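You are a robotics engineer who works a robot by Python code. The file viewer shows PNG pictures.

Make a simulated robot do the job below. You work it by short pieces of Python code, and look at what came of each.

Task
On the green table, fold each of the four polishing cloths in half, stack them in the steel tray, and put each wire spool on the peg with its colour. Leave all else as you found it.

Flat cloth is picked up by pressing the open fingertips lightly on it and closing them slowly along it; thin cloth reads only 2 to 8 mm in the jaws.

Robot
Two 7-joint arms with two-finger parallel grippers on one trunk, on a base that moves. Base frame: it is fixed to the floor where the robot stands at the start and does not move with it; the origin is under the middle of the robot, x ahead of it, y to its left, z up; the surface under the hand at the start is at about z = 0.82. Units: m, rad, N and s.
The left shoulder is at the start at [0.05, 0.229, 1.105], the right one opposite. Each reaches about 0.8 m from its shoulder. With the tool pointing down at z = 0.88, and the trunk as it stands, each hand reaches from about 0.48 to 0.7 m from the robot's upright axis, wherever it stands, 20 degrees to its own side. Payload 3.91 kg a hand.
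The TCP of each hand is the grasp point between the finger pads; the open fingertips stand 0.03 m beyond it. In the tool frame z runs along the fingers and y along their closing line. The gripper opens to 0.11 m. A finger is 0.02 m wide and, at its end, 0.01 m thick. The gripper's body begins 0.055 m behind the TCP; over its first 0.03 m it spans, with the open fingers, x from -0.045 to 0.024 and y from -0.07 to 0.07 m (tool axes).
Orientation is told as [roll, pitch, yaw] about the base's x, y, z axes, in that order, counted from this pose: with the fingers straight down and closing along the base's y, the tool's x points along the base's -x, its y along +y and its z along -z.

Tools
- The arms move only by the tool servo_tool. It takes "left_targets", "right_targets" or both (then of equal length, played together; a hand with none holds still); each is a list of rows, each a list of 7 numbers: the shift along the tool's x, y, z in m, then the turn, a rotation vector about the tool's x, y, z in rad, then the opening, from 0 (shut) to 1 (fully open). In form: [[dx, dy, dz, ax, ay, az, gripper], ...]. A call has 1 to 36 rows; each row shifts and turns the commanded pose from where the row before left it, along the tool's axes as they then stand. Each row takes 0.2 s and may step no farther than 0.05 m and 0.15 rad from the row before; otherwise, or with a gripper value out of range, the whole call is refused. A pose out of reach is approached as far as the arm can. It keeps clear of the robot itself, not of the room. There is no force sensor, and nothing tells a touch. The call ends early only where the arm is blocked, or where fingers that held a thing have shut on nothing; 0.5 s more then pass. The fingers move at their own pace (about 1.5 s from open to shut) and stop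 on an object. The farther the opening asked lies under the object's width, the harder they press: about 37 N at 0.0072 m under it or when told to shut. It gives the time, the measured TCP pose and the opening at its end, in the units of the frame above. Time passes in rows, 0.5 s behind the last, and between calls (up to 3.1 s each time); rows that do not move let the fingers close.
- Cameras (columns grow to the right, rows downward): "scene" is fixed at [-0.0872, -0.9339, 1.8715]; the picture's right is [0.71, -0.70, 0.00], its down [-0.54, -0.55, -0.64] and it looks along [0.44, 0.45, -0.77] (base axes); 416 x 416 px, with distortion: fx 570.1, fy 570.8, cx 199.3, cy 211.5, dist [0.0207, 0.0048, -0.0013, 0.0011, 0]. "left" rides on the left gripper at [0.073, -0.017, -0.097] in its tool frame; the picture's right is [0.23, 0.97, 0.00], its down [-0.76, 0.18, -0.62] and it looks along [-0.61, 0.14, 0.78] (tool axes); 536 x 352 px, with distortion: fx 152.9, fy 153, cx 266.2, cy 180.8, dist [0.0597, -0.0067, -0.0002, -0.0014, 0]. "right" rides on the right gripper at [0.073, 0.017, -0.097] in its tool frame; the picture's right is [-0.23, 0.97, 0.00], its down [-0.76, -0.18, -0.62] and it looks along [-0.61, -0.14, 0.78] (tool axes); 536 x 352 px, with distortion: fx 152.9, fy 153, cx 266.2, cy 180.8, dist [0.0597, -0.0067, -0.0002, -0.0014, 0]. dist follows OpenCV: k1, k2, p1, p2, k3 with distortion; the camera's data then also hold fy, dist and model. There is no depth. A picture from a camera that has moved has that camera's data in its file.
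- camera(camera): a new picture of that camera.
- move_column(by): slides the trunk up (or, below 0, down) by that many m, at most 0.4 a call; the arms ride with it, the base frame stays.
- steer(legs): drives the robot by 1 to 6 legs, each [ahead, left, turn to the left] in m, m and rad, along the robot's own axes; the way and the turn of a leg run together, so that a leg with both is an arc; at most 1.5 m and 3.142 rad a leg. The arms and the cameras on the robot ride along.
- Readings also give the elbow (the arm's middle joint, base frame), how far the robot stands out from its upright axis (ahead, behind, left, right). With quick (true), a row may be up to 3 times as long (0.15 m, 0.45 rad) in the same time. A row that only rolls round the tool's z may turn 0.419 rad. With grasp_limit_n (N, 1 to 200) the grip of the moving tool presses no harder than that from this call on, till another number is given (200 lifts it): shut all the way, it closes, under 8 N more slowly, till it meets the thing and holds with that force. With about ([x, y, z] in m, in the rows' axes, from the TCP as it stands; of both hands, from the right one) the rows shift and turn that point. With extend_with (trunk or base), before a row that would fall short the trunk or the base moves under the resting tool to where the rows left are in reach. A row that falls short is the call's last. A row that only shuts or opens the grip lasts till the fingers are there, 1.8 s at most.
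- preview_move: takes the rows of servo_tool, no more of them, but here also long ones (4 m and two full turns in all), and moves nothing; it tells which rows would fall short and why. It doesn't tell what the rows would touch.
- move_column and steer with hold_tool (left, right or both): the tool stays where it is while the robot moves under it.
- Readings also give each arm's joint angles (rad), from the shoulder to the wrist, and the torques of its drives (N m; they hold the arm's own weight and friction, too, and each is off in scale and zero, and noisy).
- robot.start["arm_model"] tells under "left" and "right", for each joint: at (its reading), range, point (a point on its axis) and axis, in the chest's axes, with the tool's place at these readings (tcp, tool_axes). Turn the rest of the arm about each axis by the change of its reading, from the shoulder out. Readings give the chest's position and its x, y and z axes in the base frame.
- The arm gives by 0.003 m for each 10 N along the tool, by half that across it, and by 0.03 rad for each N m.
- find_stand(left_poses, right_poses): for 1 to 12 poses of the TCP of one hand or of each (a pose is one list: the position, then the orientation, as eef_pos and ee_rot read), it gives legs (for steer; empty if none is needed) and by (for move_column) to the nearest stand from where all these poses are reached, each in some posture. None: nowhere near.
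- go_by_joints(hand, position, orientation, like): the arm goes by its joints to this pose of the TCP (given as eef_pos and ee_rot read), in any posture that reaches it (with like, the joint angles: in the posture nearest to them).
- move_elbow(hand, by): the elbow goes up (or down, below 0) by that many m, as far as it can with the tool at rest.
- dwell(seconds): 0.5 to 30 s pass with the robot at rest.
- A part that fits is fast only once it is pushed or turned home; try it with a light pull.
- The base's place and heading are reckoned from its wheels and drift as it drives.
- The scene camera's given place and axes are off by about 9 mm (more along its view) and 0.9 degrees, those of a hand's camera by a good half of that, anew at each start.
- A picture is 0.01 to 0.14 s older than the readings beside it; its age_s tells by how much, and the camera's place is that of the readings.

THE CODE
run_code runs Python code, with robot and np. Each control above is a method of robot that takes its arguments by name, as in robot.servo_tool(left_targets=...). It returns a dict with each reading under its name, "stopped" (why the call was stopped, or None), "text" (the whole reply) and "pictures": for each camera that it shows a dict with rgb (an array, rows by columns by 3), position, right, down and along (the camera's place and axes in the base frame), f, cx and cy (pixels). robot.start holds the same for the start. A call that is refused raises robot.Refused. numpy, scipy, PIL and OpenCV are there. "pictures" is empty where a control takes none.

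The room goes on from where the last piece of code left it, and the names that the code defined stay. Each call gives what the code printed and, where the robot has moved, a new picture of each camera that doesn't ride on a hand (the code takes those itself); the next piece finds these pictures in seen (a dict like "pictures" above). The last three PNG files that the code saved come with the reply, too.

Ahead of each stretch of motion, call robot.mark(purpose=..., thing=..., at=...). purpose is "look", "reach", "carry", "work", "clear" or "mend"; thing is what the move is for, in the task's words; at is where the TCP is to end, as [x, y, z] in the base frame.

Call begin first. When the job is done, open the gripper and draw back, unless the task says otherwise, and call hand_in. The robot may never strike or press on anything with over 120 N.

Request:
begin()

```text
The code runs in /workdir/runs/start0.
t: 0.0
left_eef_pos: [0.4099, -0.0712, 0.9635]
left_ee_rot: [0.0, 0.003, 0.0]
left_width: 0.1102
left_joint angles: [1.651, 0.049, -1.51, 1.511, -1.492, 1.641, -1.676]
left_joint torques: [13.42, 0.41, 6.46, -0.64, -0.02, -0.05, 0.03]
left_elbow: [0.3599, 0.224, 1.1311]
right_eef_pos: [0.3371, -0.4698, 0.9926]
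right_ee_rot: [-0.004, -0.005, -0.005]
right_width: 0.1102
right_joint angles: [0.257, 1.943, -0.279, 1.927, 1.902, -1.438, 0.239]
right_joint torques: [7.22, 8.47, 6.74, -1.61, -0.02, -0.02, 0.12]
right_elbow: [0.0411, -0.52, 1.214]
trunk travel left (down, up): [-0.325, 0.178]
robot x, y, heading: [0.0023, 0.0008, -0.002]
stands out: [0.46, 0.3, 0.3, 0.58]
chest position: [0.0, -0.0, 1.1055]
chest axes: [[1.0, 0.0, 0.0], [0.0, 1.0, 0.0], [0.0, 0.0, 1.0]]
at 0 s; pictures: scene
```

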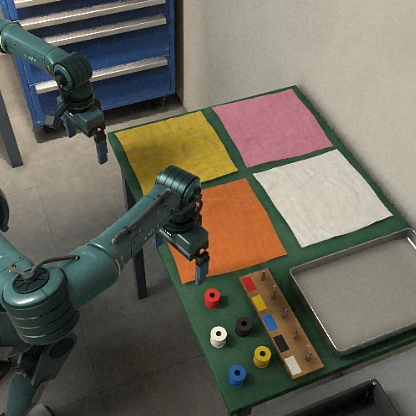

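```python
from PIL import Image
import cv2
print(robot.start.keys())
for k,v in robot.start.items():
    if k not in('pictures','text'): print(k,v)
def save(p,name,s=3):
    Image.fromarray(p['rgb']).resize((p['rgb'].shape[1]*s,p['rgb'].shape[0]*s),Image.LANCZOS).save(name)
P0={}
for c in ['scene','left','right']:
    r=robot.camera(camera=c); p=r['pictures'][c]; P0[c]=p
    print({k:v for k,v in p.items() if k!='rgb'})
    save(p,c+'.png',3)
```

```text
dict_keys(['stopped', 'text', 't', 'left_eef_pos', 'left_ee_rot', 'left_width', 'left_joint angles', 'left_joint torques', 'left_elbow', 'right_eef_pos', 'right_ee_rot', 'right_width', 'right_joint angles', 'right_joint torques', 'right_elbow', 'trunk travel left (down, up)', 'robot x, y, heading', 'stands out', 'chest position', 'chest axes', 'pictures', 'arm_model'])
stopped None
t 0.0
left_eef_pos [0.4099, -0.0712, 0.9635]
left_ee_rot [0.0, 0.003, 0.0]
left_width 0.1102
left_joint angles [1.651, 0.049, -1.51, 1.511, -1.492, 1.641, -1.676]
left_joint torques [13.42, 0.41, 6.46, -0.64, -0.02, -0.05, 0.03]
left_elbow [0.3599, 0.224, 1.1311]
right_eef_pos [0.3371, -0.4698, 0.9926]
right_ee_rot [-0.004, -0.005, -0.005]
right_width 0.1102
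right_joint angles [0.257, 1.943, -0.279, 1.927, 1.902, -1.438, 0.239]
right_joint torques [7.22, 8.47, 6.74, -1.61, -0.02, -0.02, 0.12]
right_elbow [0.0411, -0.52, 1.214]
trunk travel left (down, up) [-0.325, 0.178]
robot x, y, heading [0.0023, 0.0008, -0.002]
stands out [0.46, 0.3, 0.3, 0.58]
chest position [0.0, -0.0, 1.1055]
chest axes [[1.0, 0.0, 0.0], [0.0, 1.0, 0.0], [0.0, 0.0, 1.0]]
arm_model {'left': {'at': [1.65038, 0.04922, -1.51041, 1.51076, -1.49208, 1.64009, -1.67499], 'range': [[-1.15192, 2.96706], [-0.40143, 2.56563], [-2.56563, 2.56563], [0.03491, 2.51327], [-2.86234, 2.86234], [-2.00713, 2.00713], [-3.00197, 3.00197]], 'point': [[0.05, 0.1646, 0.0], [0.05, 0.229, 0.0], [0.1426, 0.2336, 0.0074], [0.3595, 0.2243, 0.0259], [0.3893, 0.1312, 0.034], [0.4105, -0.0712, 0.048], [0.4103, -0.0712, -0.007]], 'axis': [[0.0, -1.0, 0.0], [-0.0795, 0.0, 0.9968], [-0.9956, -0.0492, -0.0794], [0.0823, -0.0602, -0.9948], [-0.1038, 0.9922, -0.0686], [0.9946, 0.1038, -0.003], [0.003, -0.0002, 1.0]], 'slides': [False, False, False, False, False, False, False], 'tcp': [0.4099, -0.0711, -0.142], 'tool_axes': [[-1.0, 0.0003, 0.003], [0.0003, 1.0, 0.0002], [-0.003, 0.0002, -1.0]]}, 'right': {'at': [0.25569, 1.94325, -0.27978, 1.92632, 1.90258, -1.43763, 0.23981], 'range': [[-1.15192, 2.96706], [-0.40143, 2.56563], [-2.56563, 2.56563], [0.03491, 2.51327], [-2.86234, 2.86234], [-2.00713, 2.00713], [-3.00197, 3.00197]], 'point': [[0.05, -0.1646, 0.0], [0.05, -0.229, 0.0], [0.0414, -0.3156, 0.0327], [0.0414, -0.5197, 0.109], [0.1392, -0.5158, 0.1033], [0.336, -0.4689, 0.0772], [0.3363, -0.4692, 0.0222]], 'axis': [[0.0, -1.0, 0.0], [-0.9675, 0.0, -0.2529], [-0.0921, -0.9314, 0.3521], [0.0407, 0.3498, 0.9359], [0.9648, 0.2299, -0.1279], [0.2325, -0.9726, 0.0053], [0.0059, -0.004, -1.0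]], 'slides': [False, False, False, False, False, False, False], 'tcp': [0.3371, -0.4697, -0.1128], 'tool_axes': [[-1.0, 0.0051, -0.006], [0.0051, 1.0, -0.004], [0.0059, -0.004, -1.0]]}}
{'position': array([-0.0872, -0.9339,  1.8715]), 'right': array([ 0.7145, -0.6996,  0.    ]), 'down': array([-0.5405, -0.5519, -0.635 ]), 'along': array([ 0.4443,  0.4537, -0.7725]), 'f': 570.1, 'cx': 199.3, 'cy': 211.5, 'fy': 570.8, 'dist': array([ 0.0207,  0.0048, -0.0013,  0.0011,  0.    ]), 'model': 'radial', 'age_s': 0.031}
{'position': array([ 0.3387, -0.0875,  1.0601]), 'right': array([-0.2279,  0.9737,  0.001 ]), 'down': array([0.7631, 0.178 , 0.6213]), 'along': array([ 0.6048,  0.1424, -0.7836]), 'f': 152.9, 'cx': 266.2, 'cy': 180.8, 'fy': 153.0, 'dist': array([ 0.0597, -0.0067, -0.0002, -0.0014,  0.    ]), 'model': 'radial', 'age_s': 0.04}
{'position': array([ 0.2636, -0.4513,  1.0889]), 'right': array([ 0.2314,  0.9729, -0.0021]), 'down': array([ 0.7568, -0.1786,  0.6288]), 'along': array([ 0.6114, -0.1471, -0.7776]), 'f': 152.9, 'cx': 266.2, 'cy': 180.8, 'fy': 153.0, 'dist': array([ 0.0597, -0.0067, -0.0002, -0.0014,  0.    ]), 'model': 'radial', 'age_s': 0.029}
at 0 s; pictures: scene.png, left.png, right.png
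```

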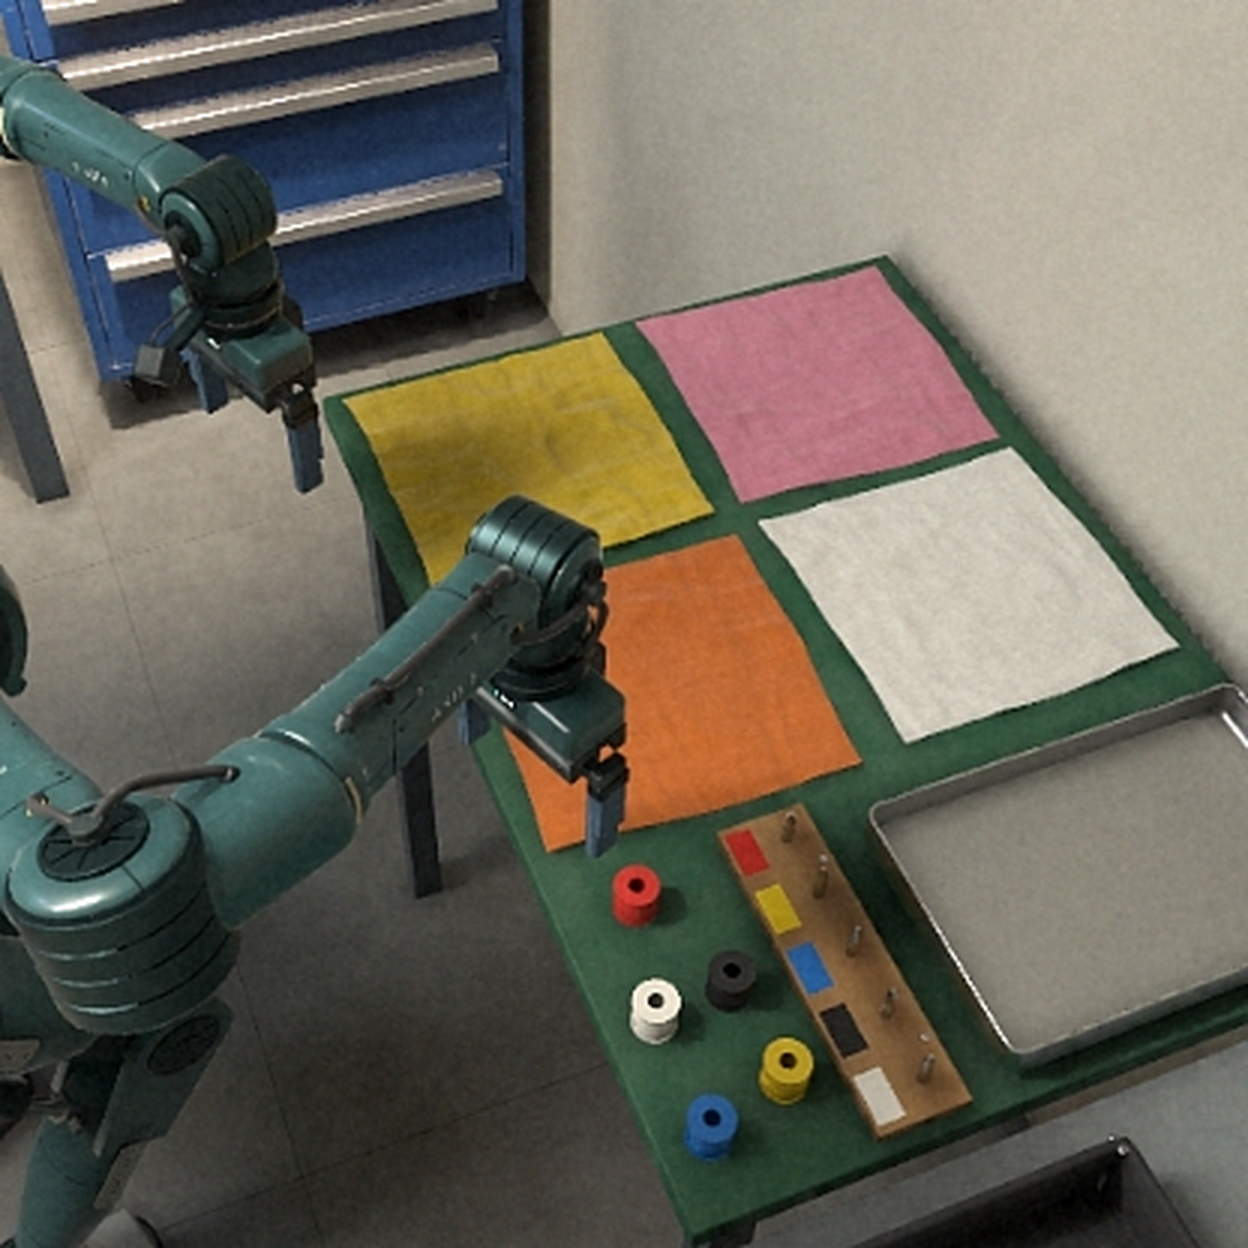

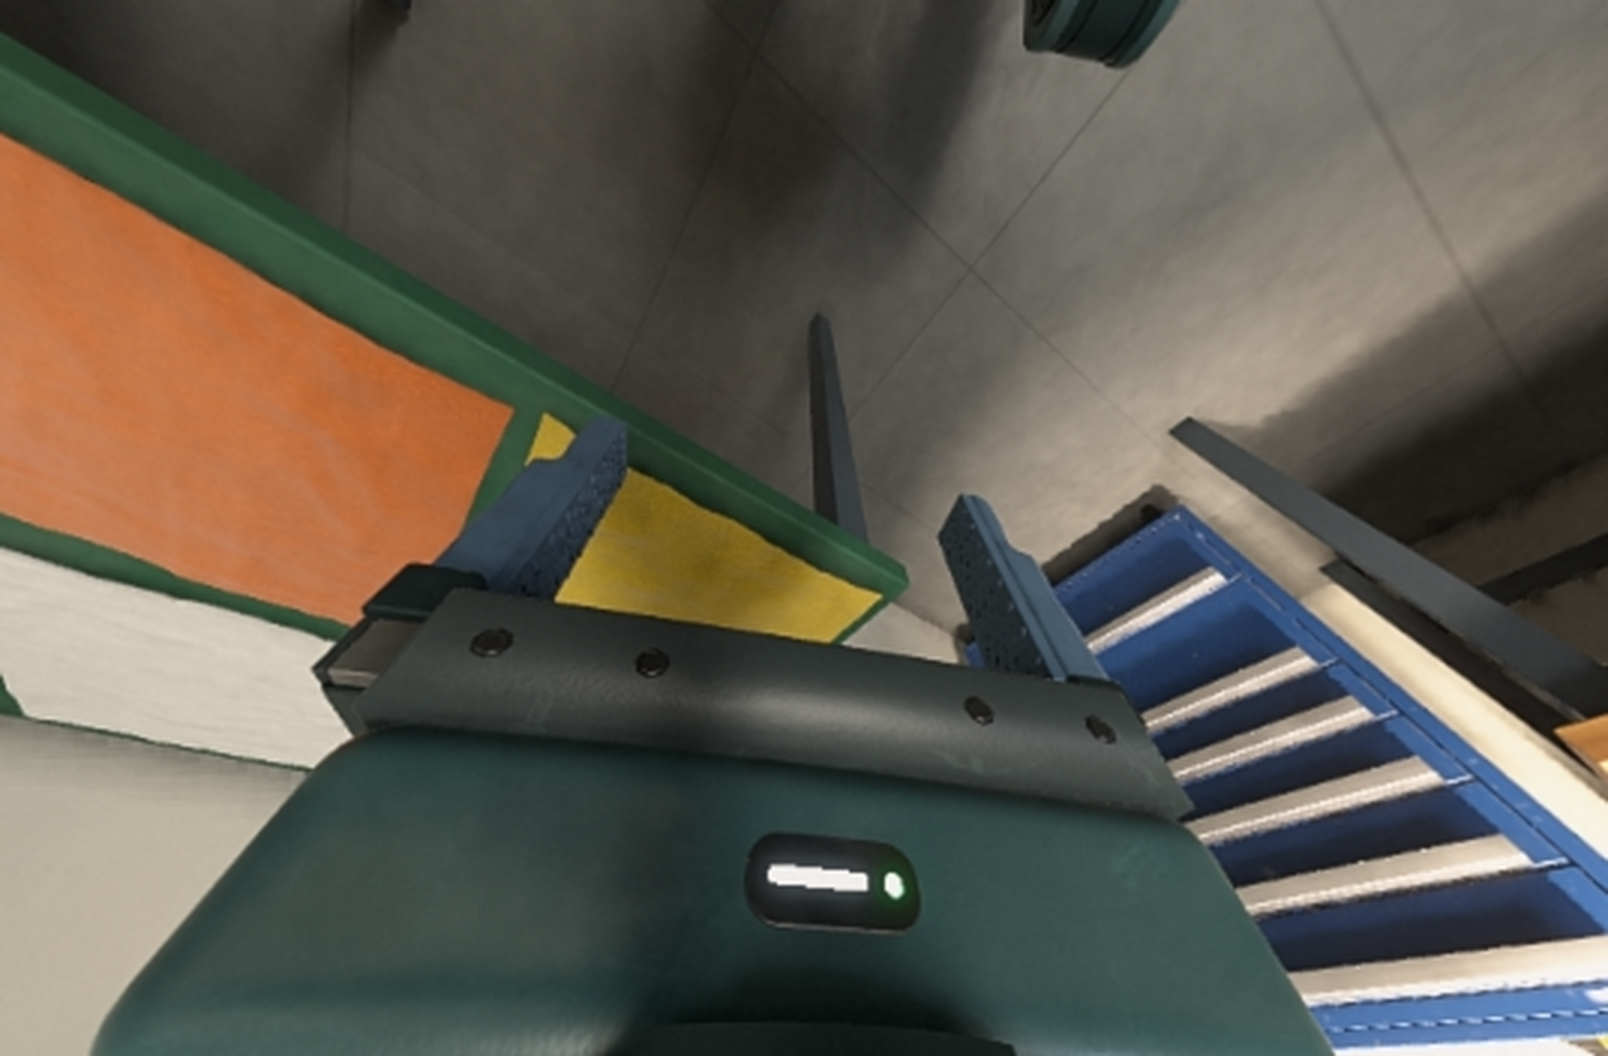

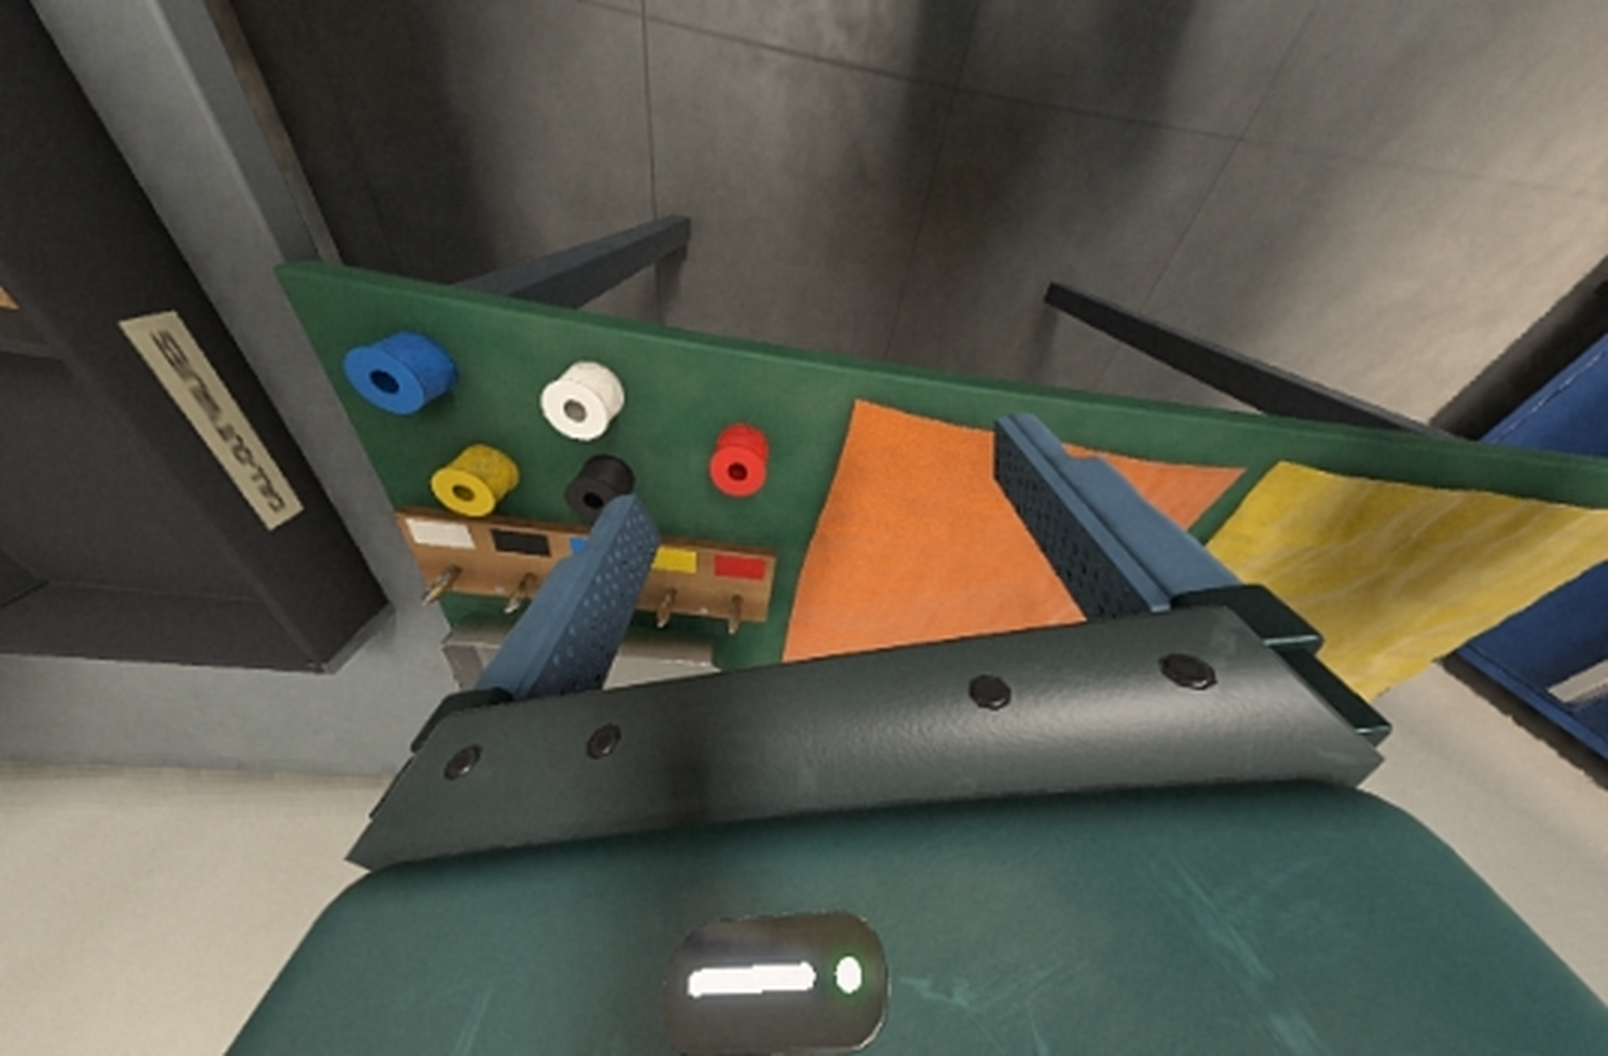

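```python
from scipy.spatial.transform import Rotation as Rot
def Kof(p): return np.array([[p['f'],0,p['cx']],[0,p.get('fy',p['f']),p['cy']],[0,0,1.]])
def Rof(p):
    M=np.stack([p['right'],p['down'],p['along']],1); u,s,vt=np.linalg.svd(M); return u@vt
def ray(p,u,v):
    x=cv2.undistortPointsIter(np.array([[[u,v]]],float),Kof(p),np.array(p['dist'],float),None,None,(3,100,1e-9))[0,0]
    d=Rof(p)@np.array([x[0],x[1],1.]); return d/np.linalg.norm(d)
def bp(p,u,v,z=0.82):
    d=ray(p,u,v); o=np.array(p['position']); return o+d*(z-o[2])/d[2]
def proj(p,X):
    X=np.asarray(X,float).reshape(-1,3); c=(X-p['position'])@Rof(p)
    x=c[:,0]/c[:,2]; y=c[:,1]/c[:,2]; k1,k2,p1,p2,k3=p['dist']; r2=x*x+y*y
    g=1+k1*r2+k2*r2**2+k3*r2**3
    xd=x*g+2*p1*x*y+p2*(r2+2*x*x); yd=y*g+p1*(r2+2*y*y)+2*p2*x*y
    uv=np.stack([p['f']*xd+p['cx'],p.get('fy',p['f'])*yd+p['cy']],1)
    uv[(c[:,2]<=0)|(r2>7)]=-1000
    return uv
def tri(obs):
    A=np.zeros((3,3));b=np.zeros(3)
    for p,u,v in obs:
        d=ray(p,u,v); M=np.eye(3)-np.outer(d,d); A+=M; b+=M@p['position']
    X=np.linalg.solve(A,b)
    return X,[np.linalg.norm(np.cross(X-p['position'],ray(p,u,v))) for p,u,v in obs]
def ortho(p,xr,yr,z=0.82,res=0.001,name=None,grid=0.1):
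    # picture up = +x, left = +y
    xs=np.arange(xr[1],xr[0],-res); ys=np.arange(yr[1],yr[0],-res)
    X,Y=np.meshgrid(xs,ys,indexing='ij')
    uv=proj(p,np.stack([X.ravel(),Y.ravel(),np.full(X.size,z)],1)).reshape(X.shape+(2,)).astype(np.float32)
    im=cv2.remap(np.ascontiguousarray(p['rgb']),uv[...,0],uv[...,1],cv2.INTER_CUBIC)
    if name:
        g=im.copy()
        for x in np.arange(np.ceil(xr[0]/grid)*grid,xr[1],grid):
            r=int(round((xr[1]-x)/res)); cv2.line(g,(0,r),(g.shape[1],r),(0,255,255),1); cv2.putText(g,'%.2f'%x,(2,r-2),0,0.45,(255,255,255),1)
        for y in np.arange(np.ceil(yr[0]/grid)*grid,yr[1],grid):
            c=int(round((yr[1]-y)/res)); cv2.line(g,(c,0),(c,g.shape[0]),(0,255,255),1); cv2.putText(g,'%.2f'%y,(c+2,12),0,0.45,(255,255,255),1)
        Image.fromarray(cv2.addWeighted(g,0.6,im,0.4,0)).save(name)
    return im
ortho(P0['scene'],(0.0,1.3),(-1.2,0.2),name='o1.png');
ortho(P0['right'],(0.0,1.3),(-1.2,0.2),name='o2.png');
S=P0['scene'];R_=P0['right'];L_=P0['left']
f=lambda a:(a+0.5)/3-0.5
for nm,o in {'orange near R':[(S,f(547),f(851)),(R_,f(856),f(400))],'table corner R':[(S,f(697),f(1238)),(R_,f(276),f(268))],'or near L':[(R_,f(1246),f(469)),(L_,f(514),f(408))],'yel near L':[(S,f(344),f(399)),(L_,f(884),f(596))],
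 'blue top':[(S,f(712),f(1117)),(R_,f(384),f(380))],'white top':[(S,f(656),f(1000)),(R_,f(574),f(409))],'red top':[(S,f(637),f(885)),(R_,f(738),f(470))],'yel top':[(S,f(787),f(1061)),(R_,f(463),f(492))]}.items():
    print(nm,tri(o))
```

```text
orange near R (array([ 0.35139647, -0.44463325,  0.8474223 ]), [np.float64(0.011679164355661464), np.float64(0.011679164355661431)])
table corner R (array([ 0.23809807, -0.70428036,  0.81823115]), [np.float64(0.012994234470826803), np.float64(0.012994234470826723)])
or near L (array([ 0.47378115, -0.21296748,  0.82173787]), [np.float64(0.004805361832978686), np.float64(0.004805361832978675)])
yel near L (array([0.52840122, 0.01205253, 0.85086901]), [np.float64(0.0010354767871822137), np.float64(0.0010354767871820938)])
blue top (array([ 0.28835925, -0.66496003,  0.85506001]), [np.float64(0.01203216145836875), np.float64(0.012032161458368683)])
white top (array([ 0.31962613, -0.5841812 ,  0.8578924 ]), [np.float64(0.011744686776490158), np.float64(0.011744686776490237)])
red top (array([ 0.36850383, -0.51455779,  0.86510477]), [np.float64(0.011000968770562803), np.float64(0.011000968770562756)])
yel top (array([ 0.34982336, -0.67108123,  0.85771589]), [np.float64(0.01253384239018543), np.float64(0.012533842390185453)])
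at 0 s; pictures: o1.png, o2.png
```

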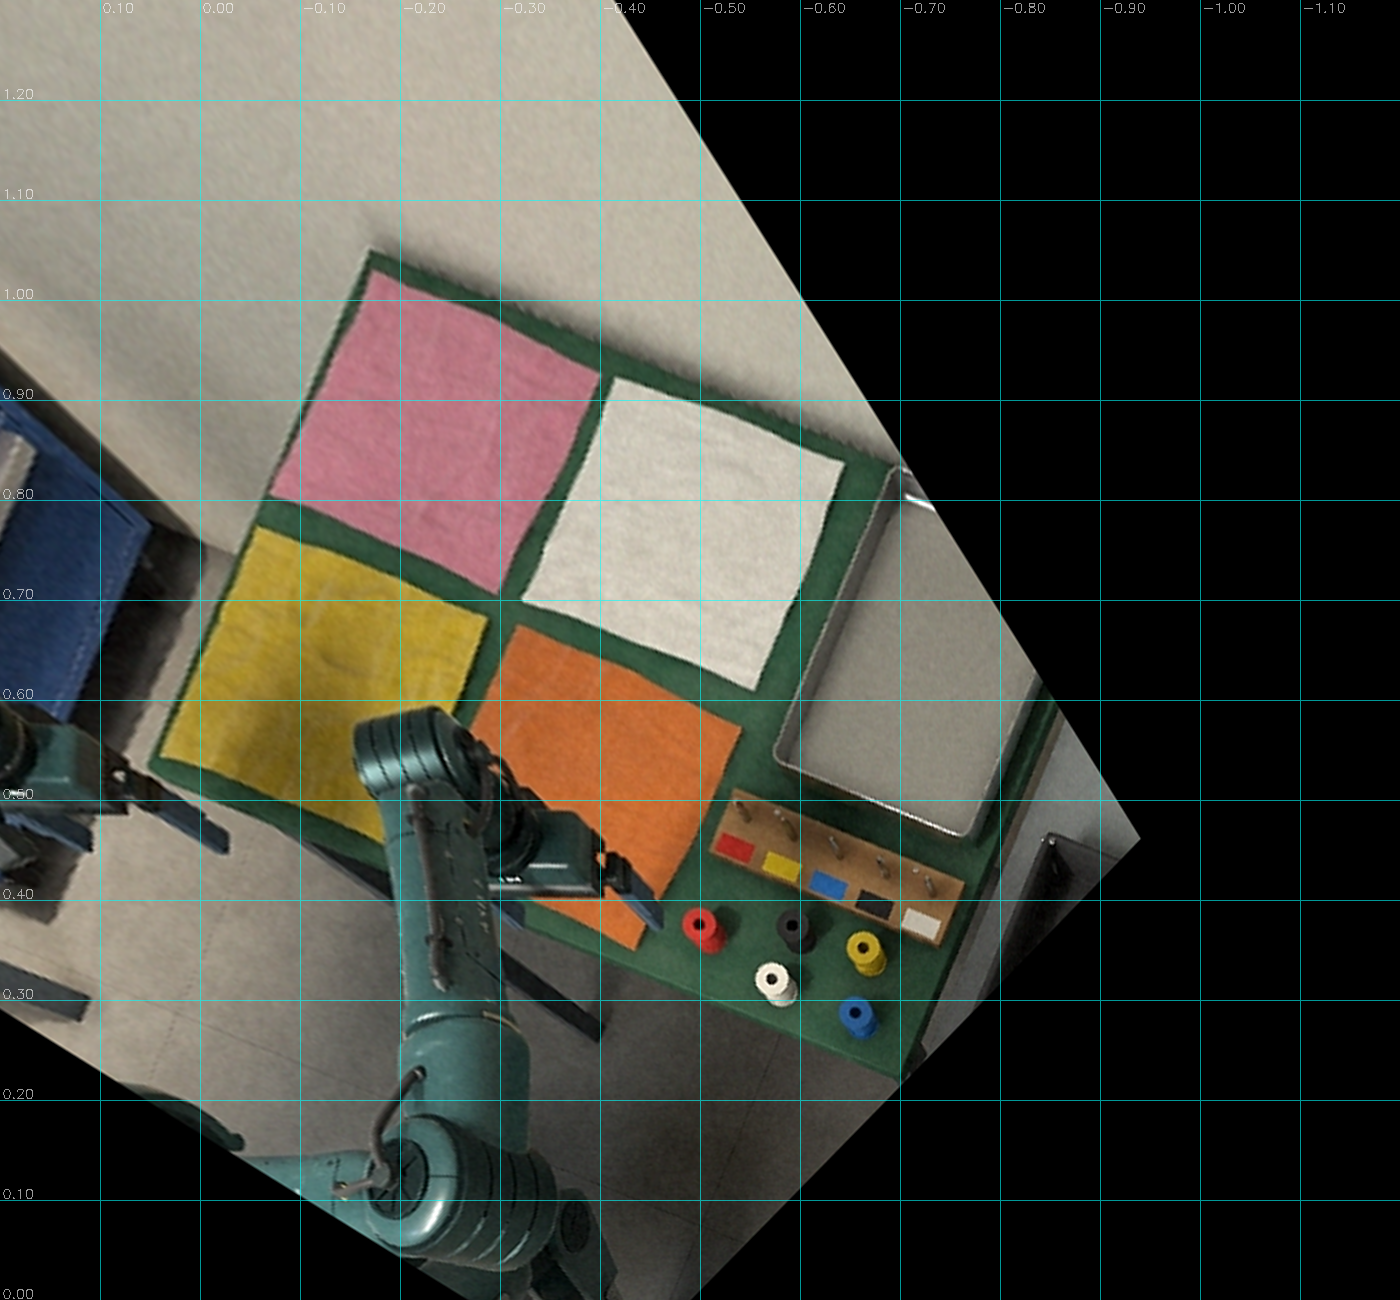

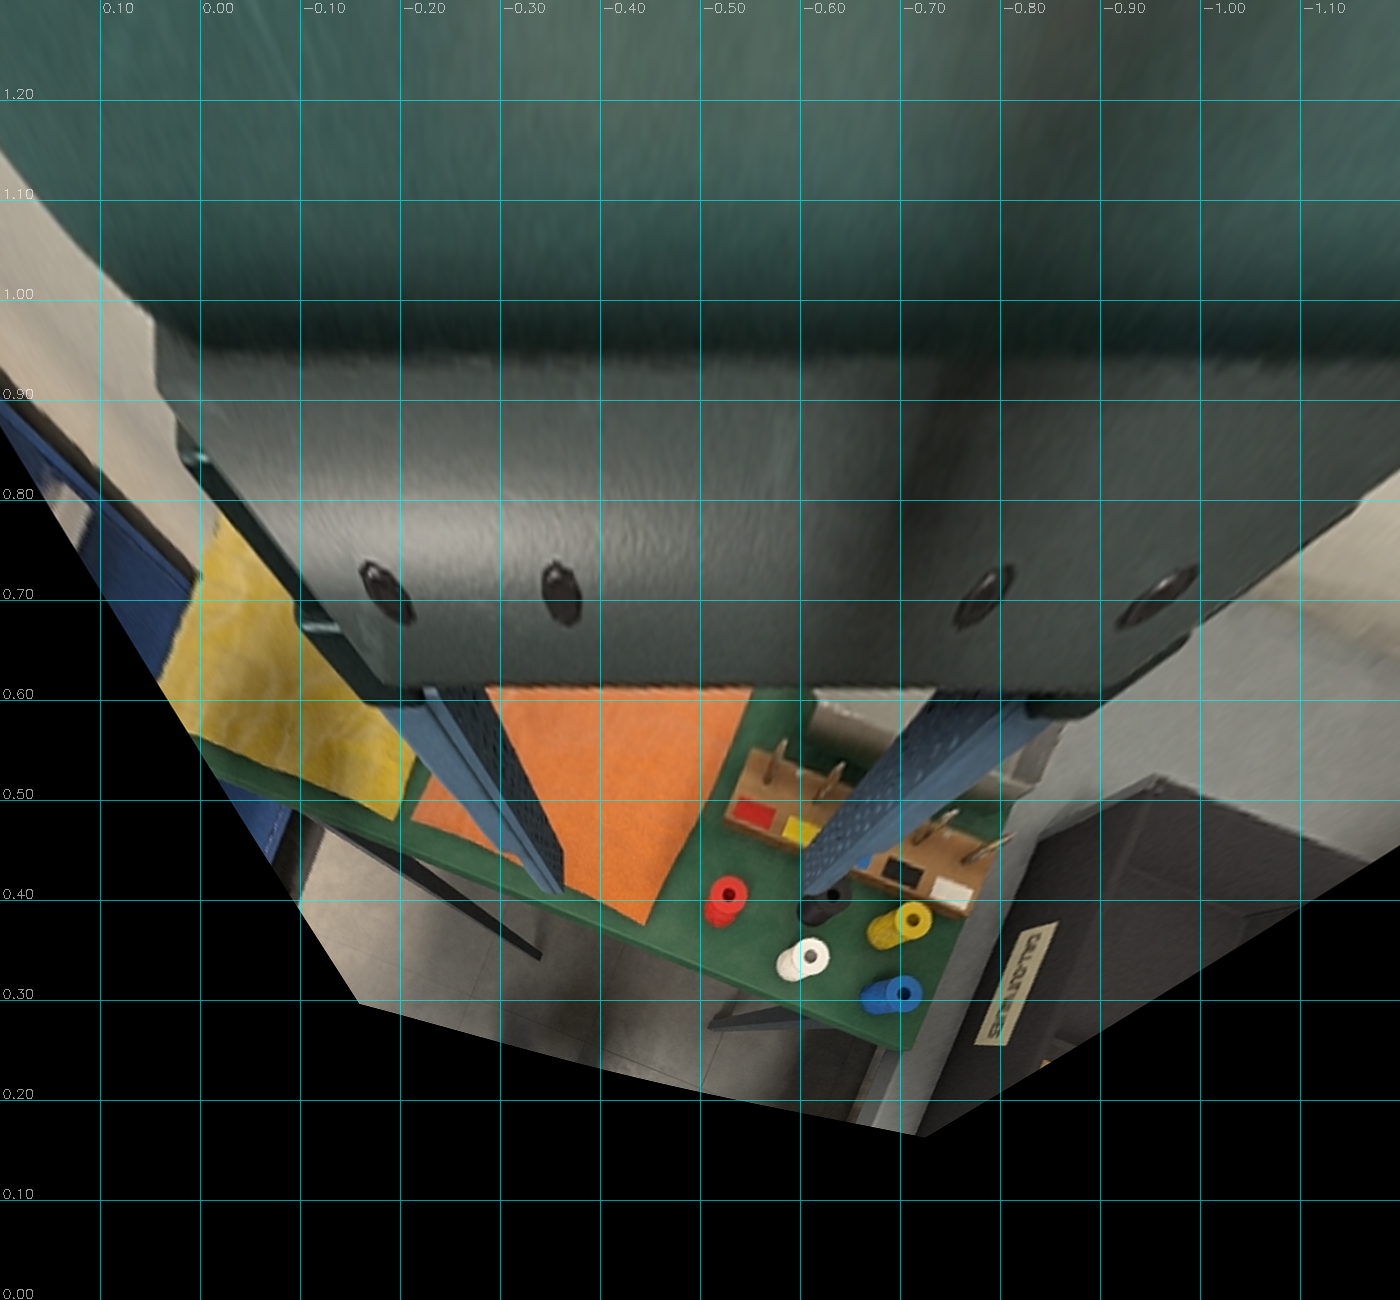

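```python
def crop(p,box,name,s=6,gamma=1.0):
    im=p['rgb'][box[1]:box[3],box[0]:box[2]]
    im=(255*(im/255.)**gamma).astype(np.uint8)
    Image.fromarray(im).resize((im.shape[1]*s,im.shape[0]*s),Image.BICUBIC).save(name)
im=cv2.resize((255*(S['rgb']/255.)**0.6).astype(np.uint8),None,fx=3,fy=3,interpolation=cv2.INTER_CUBIC)
for z,col in [(0.0,(255,0,0)),(0.3,(255,255,0)),(0.8,(0,255,255))]:
    for rad in (0.1,0.2,0.3):
        a=np.linspace(0,6.283,90); uv=proj(S,np.stack([rad*np.cos(a),rad*np.sin(a),a*0+z],1))*3+1
        cv2.polylines(im,[uv.astype(np.int32)],False,col,1)
    uv=proj(S,[[0,0,z],[0.3,0,z]])*3+1; cv2.polylines(im,[uv.astype(np.int32)],False,col,1)
Image.fromarray(im[500:,:700]).resize((1400,1496)).save('a.png')
for q in [(1100,60),(385,15),(820,315),(1180,425)]: print(q,bp(L_,f(q[0]),f(q[1]),0))
for q in [(685,225),(1050,292)]: print(q,bp(R_,f(q[0]),f(q[1]),0))
print(bp(S,f(428),f(895),0),bp(S,f(52),f(498),0))
crop(L_,(0,0,536,120),'b.png',3,0.55)
```

```text
(1100, 60) [0.11968737 0.34234934 0.        ]
(385, 15) [ 0.3289658  -0.71416636  0.        ]
(820, 315) [0.55330499 0.0080337  0.        ]
(1180, 425) [0.60155368 0.90557722 0.        ]
(685, 225) [ 0.30502386 -0.68905588  0.        ]
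(1050, 292) [0.58833736 0.00275902 0.        ]
[0.5395662  0.01393795 0.        ] [ 5.85439537e-01  9.36540663e-01 -2.22044605e-16]
at 0 s; pictures: a.png, b.png
```

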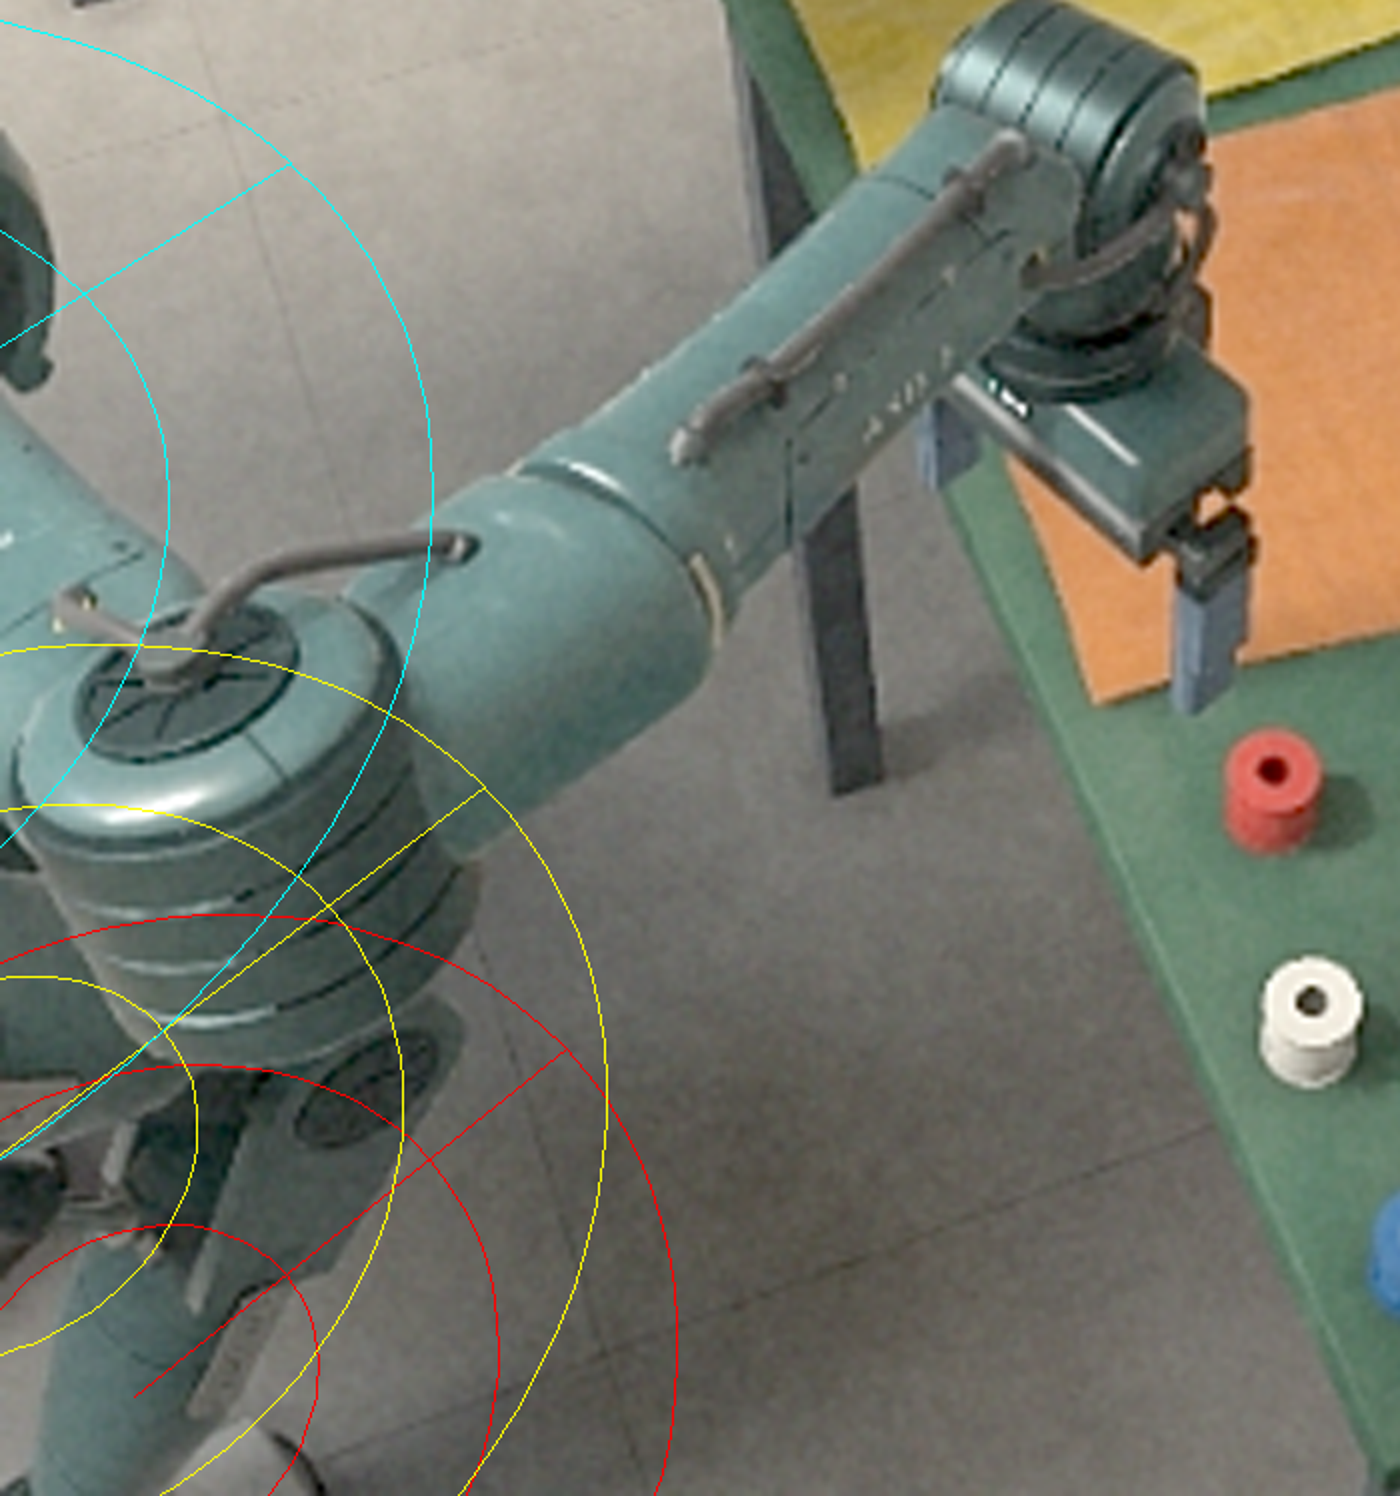

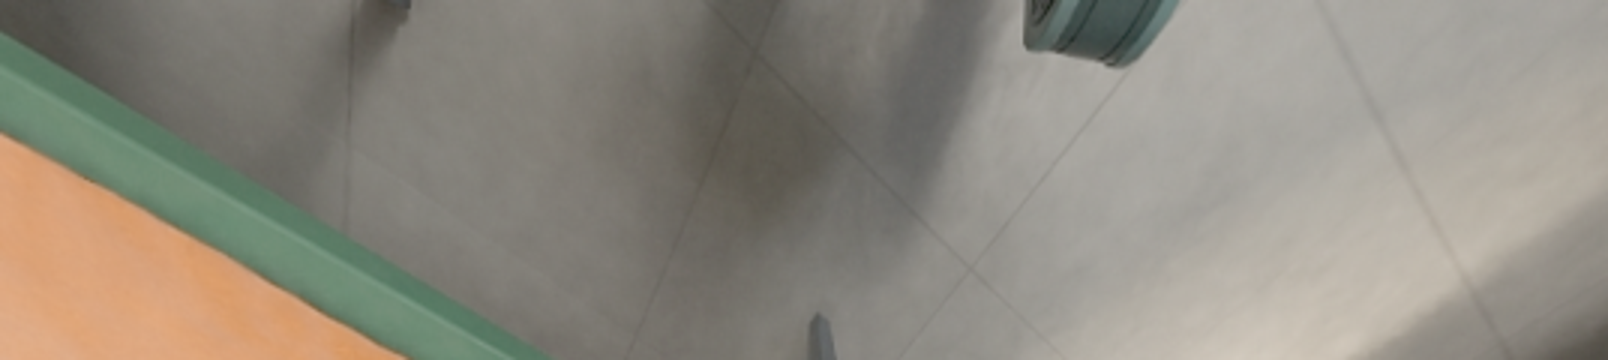

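```python
def gcrop(p,box,name,s=8,gamma=1.0,step=10,pts=None):
    im=p['rgb'][box[1]:box[3],box[0]:box[2]]
    im=(255*(im/255.)**gamma).astype(np.uint8)
    im=cv2.resize(im,None,fx=s,fy=s,interpolation=cv2.INTER_CUBIC)
    for u in range((box[0]//step+1)*step,box[2],step):
        c=int((u-box[0]+0.5)*s); cv2.line(im,(c,0),(c,8),(255,255,0),1); cv2.putText(im,str(u),(c-12,20),0,0.4,(255,255,0),1)
    for v in range((box[1]//step+1)*step,box[3],step):
        c=int((v-box[1]+0.5)*s); cv2.line(im,(0,c),(8,c),(255,255,0),1); cv2.putText(im,str(v),(10,c+4),0,0.4,(255,255,0),1)
    if pts is not None:
        for u,v in np.reshape(pts,(-1,2)):
            cv2.drawMarker(im,(int(round((u-box[0]+0.5)*s-0.5)),int(round((v-box[1]+0.5)*s-0.5))),(0,255,255),cv2.MARKER_CROSS,9,1)
    Image.fromarray(im).save(name)
def avgcam(c,n=6):
    ps=[robot.camera(camera=c)['pictures'][c] for i in range(n)]
    p=dict(ps[-1]); p['rgb']=np.mean([q['rgb'] for q in ps],0).round().astype(np.uint8); return p
S=avgcam('scene');R_=avgcam('right',3);L_=avgcam('left',3)
gcrop(S,(170,220,416,416),'a.png',6,0.8)
gcrop(R_,(80,70,300,240),'b.png',7,0.8)
ortho(R_,(-0.2,0.9),(-1.5,-0.3),z=0.78,name='c.png');
```

```text
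at 0 s; pictures: a.png, b.png, c.png
```

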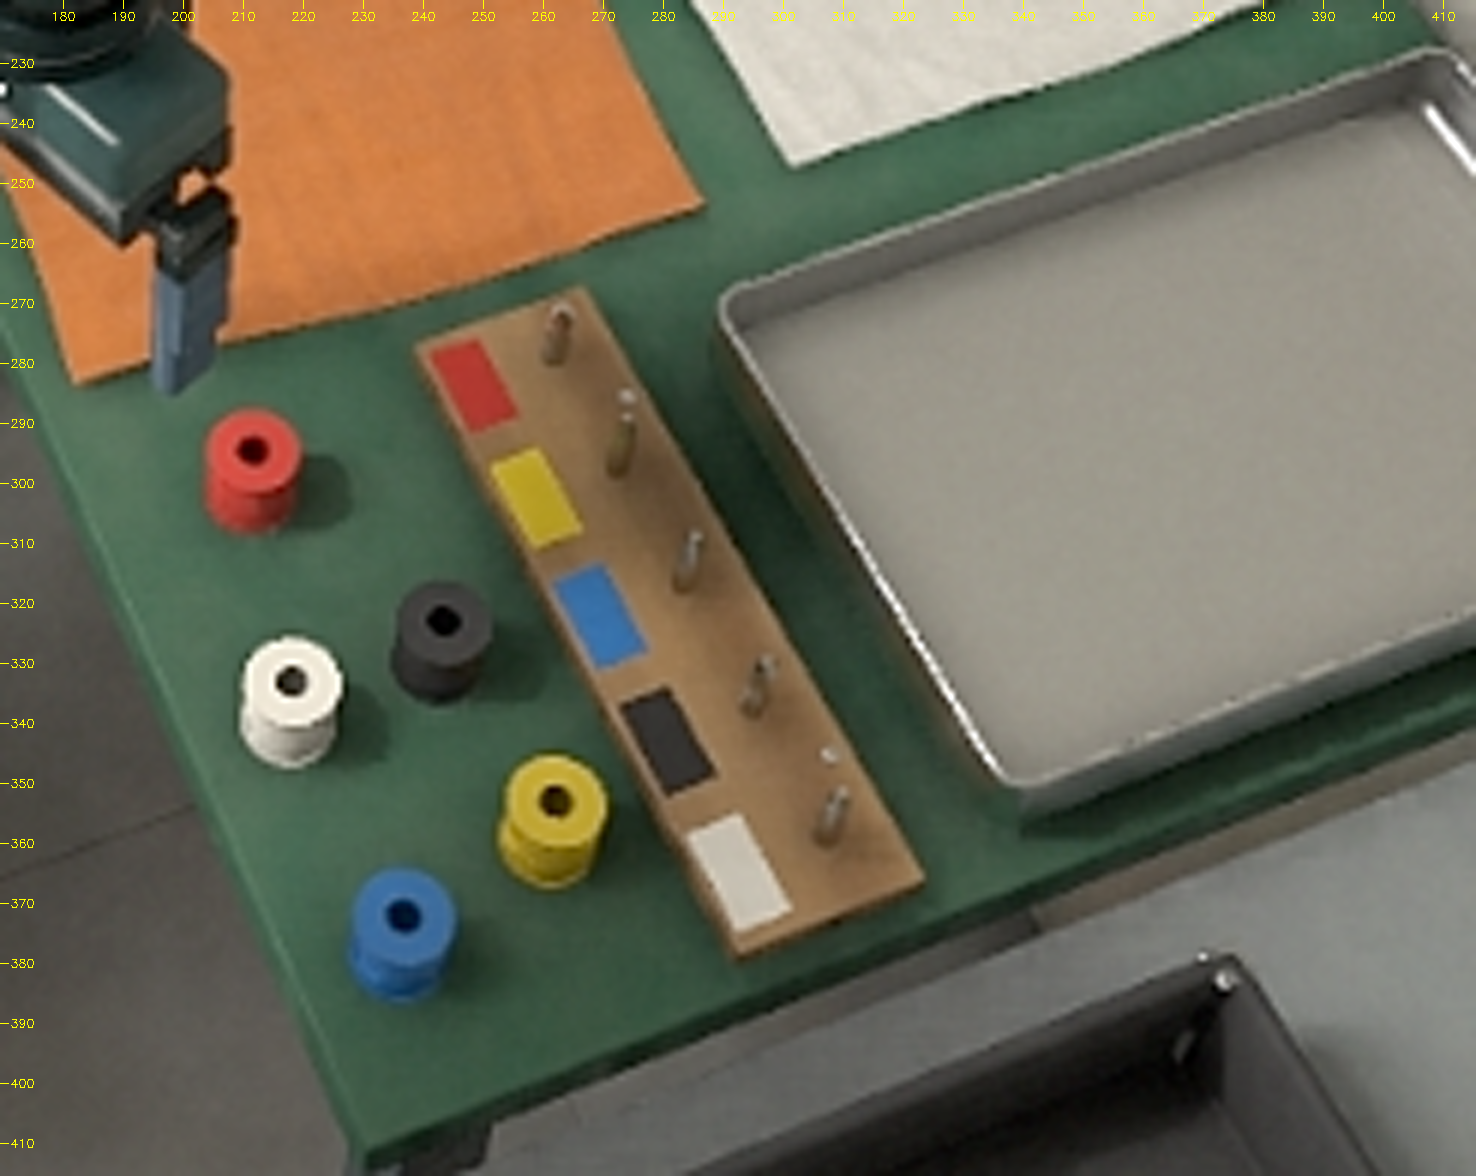

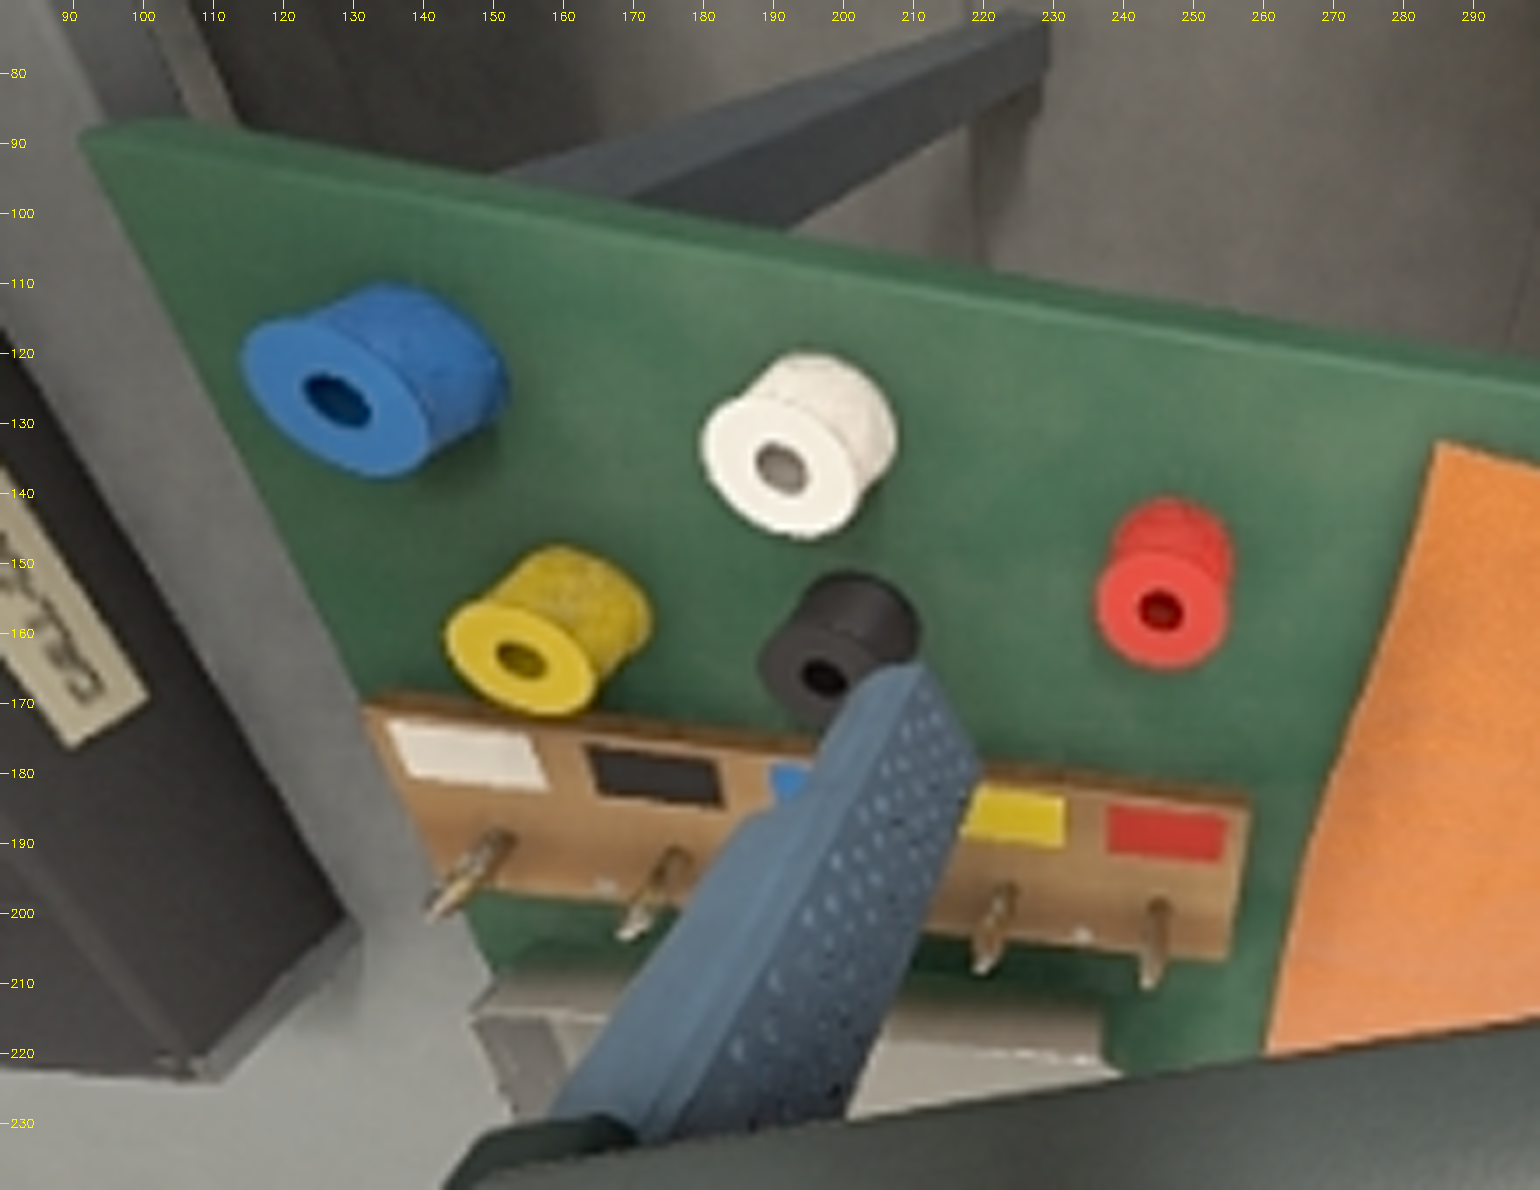

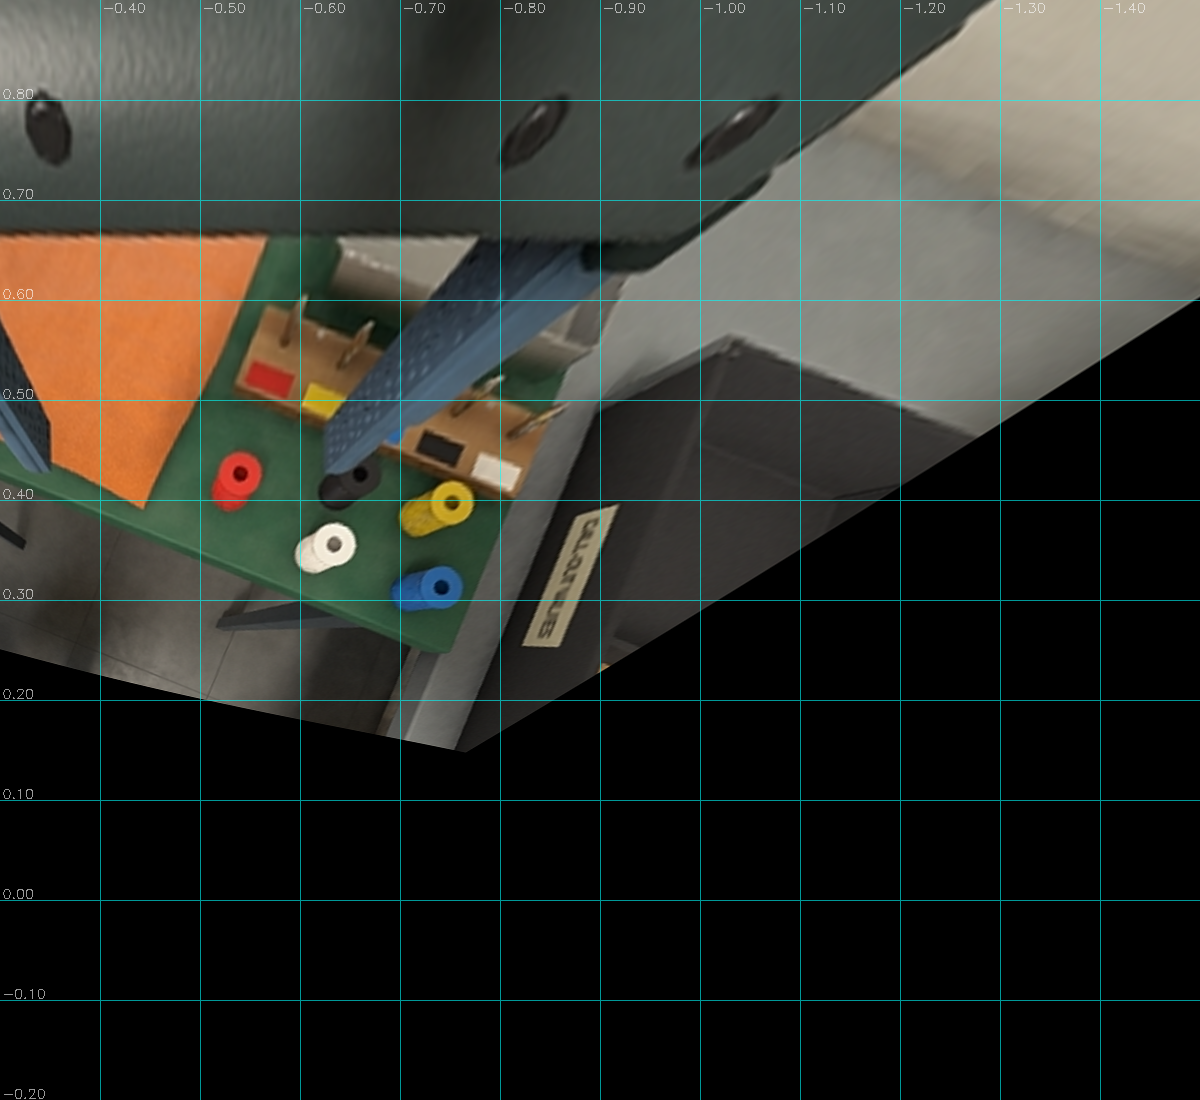

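```python
gcrop(S,(50,70,400,260),'a.png',5,0.8)
gcrop(R_,(270,110,536,240),'b.png',6,0.8)
gcrop(L_,(100,110,380,250),'c.png',6,0.8)
```

```text
at 0 s; pictures: a.png, b.png, c.png
```

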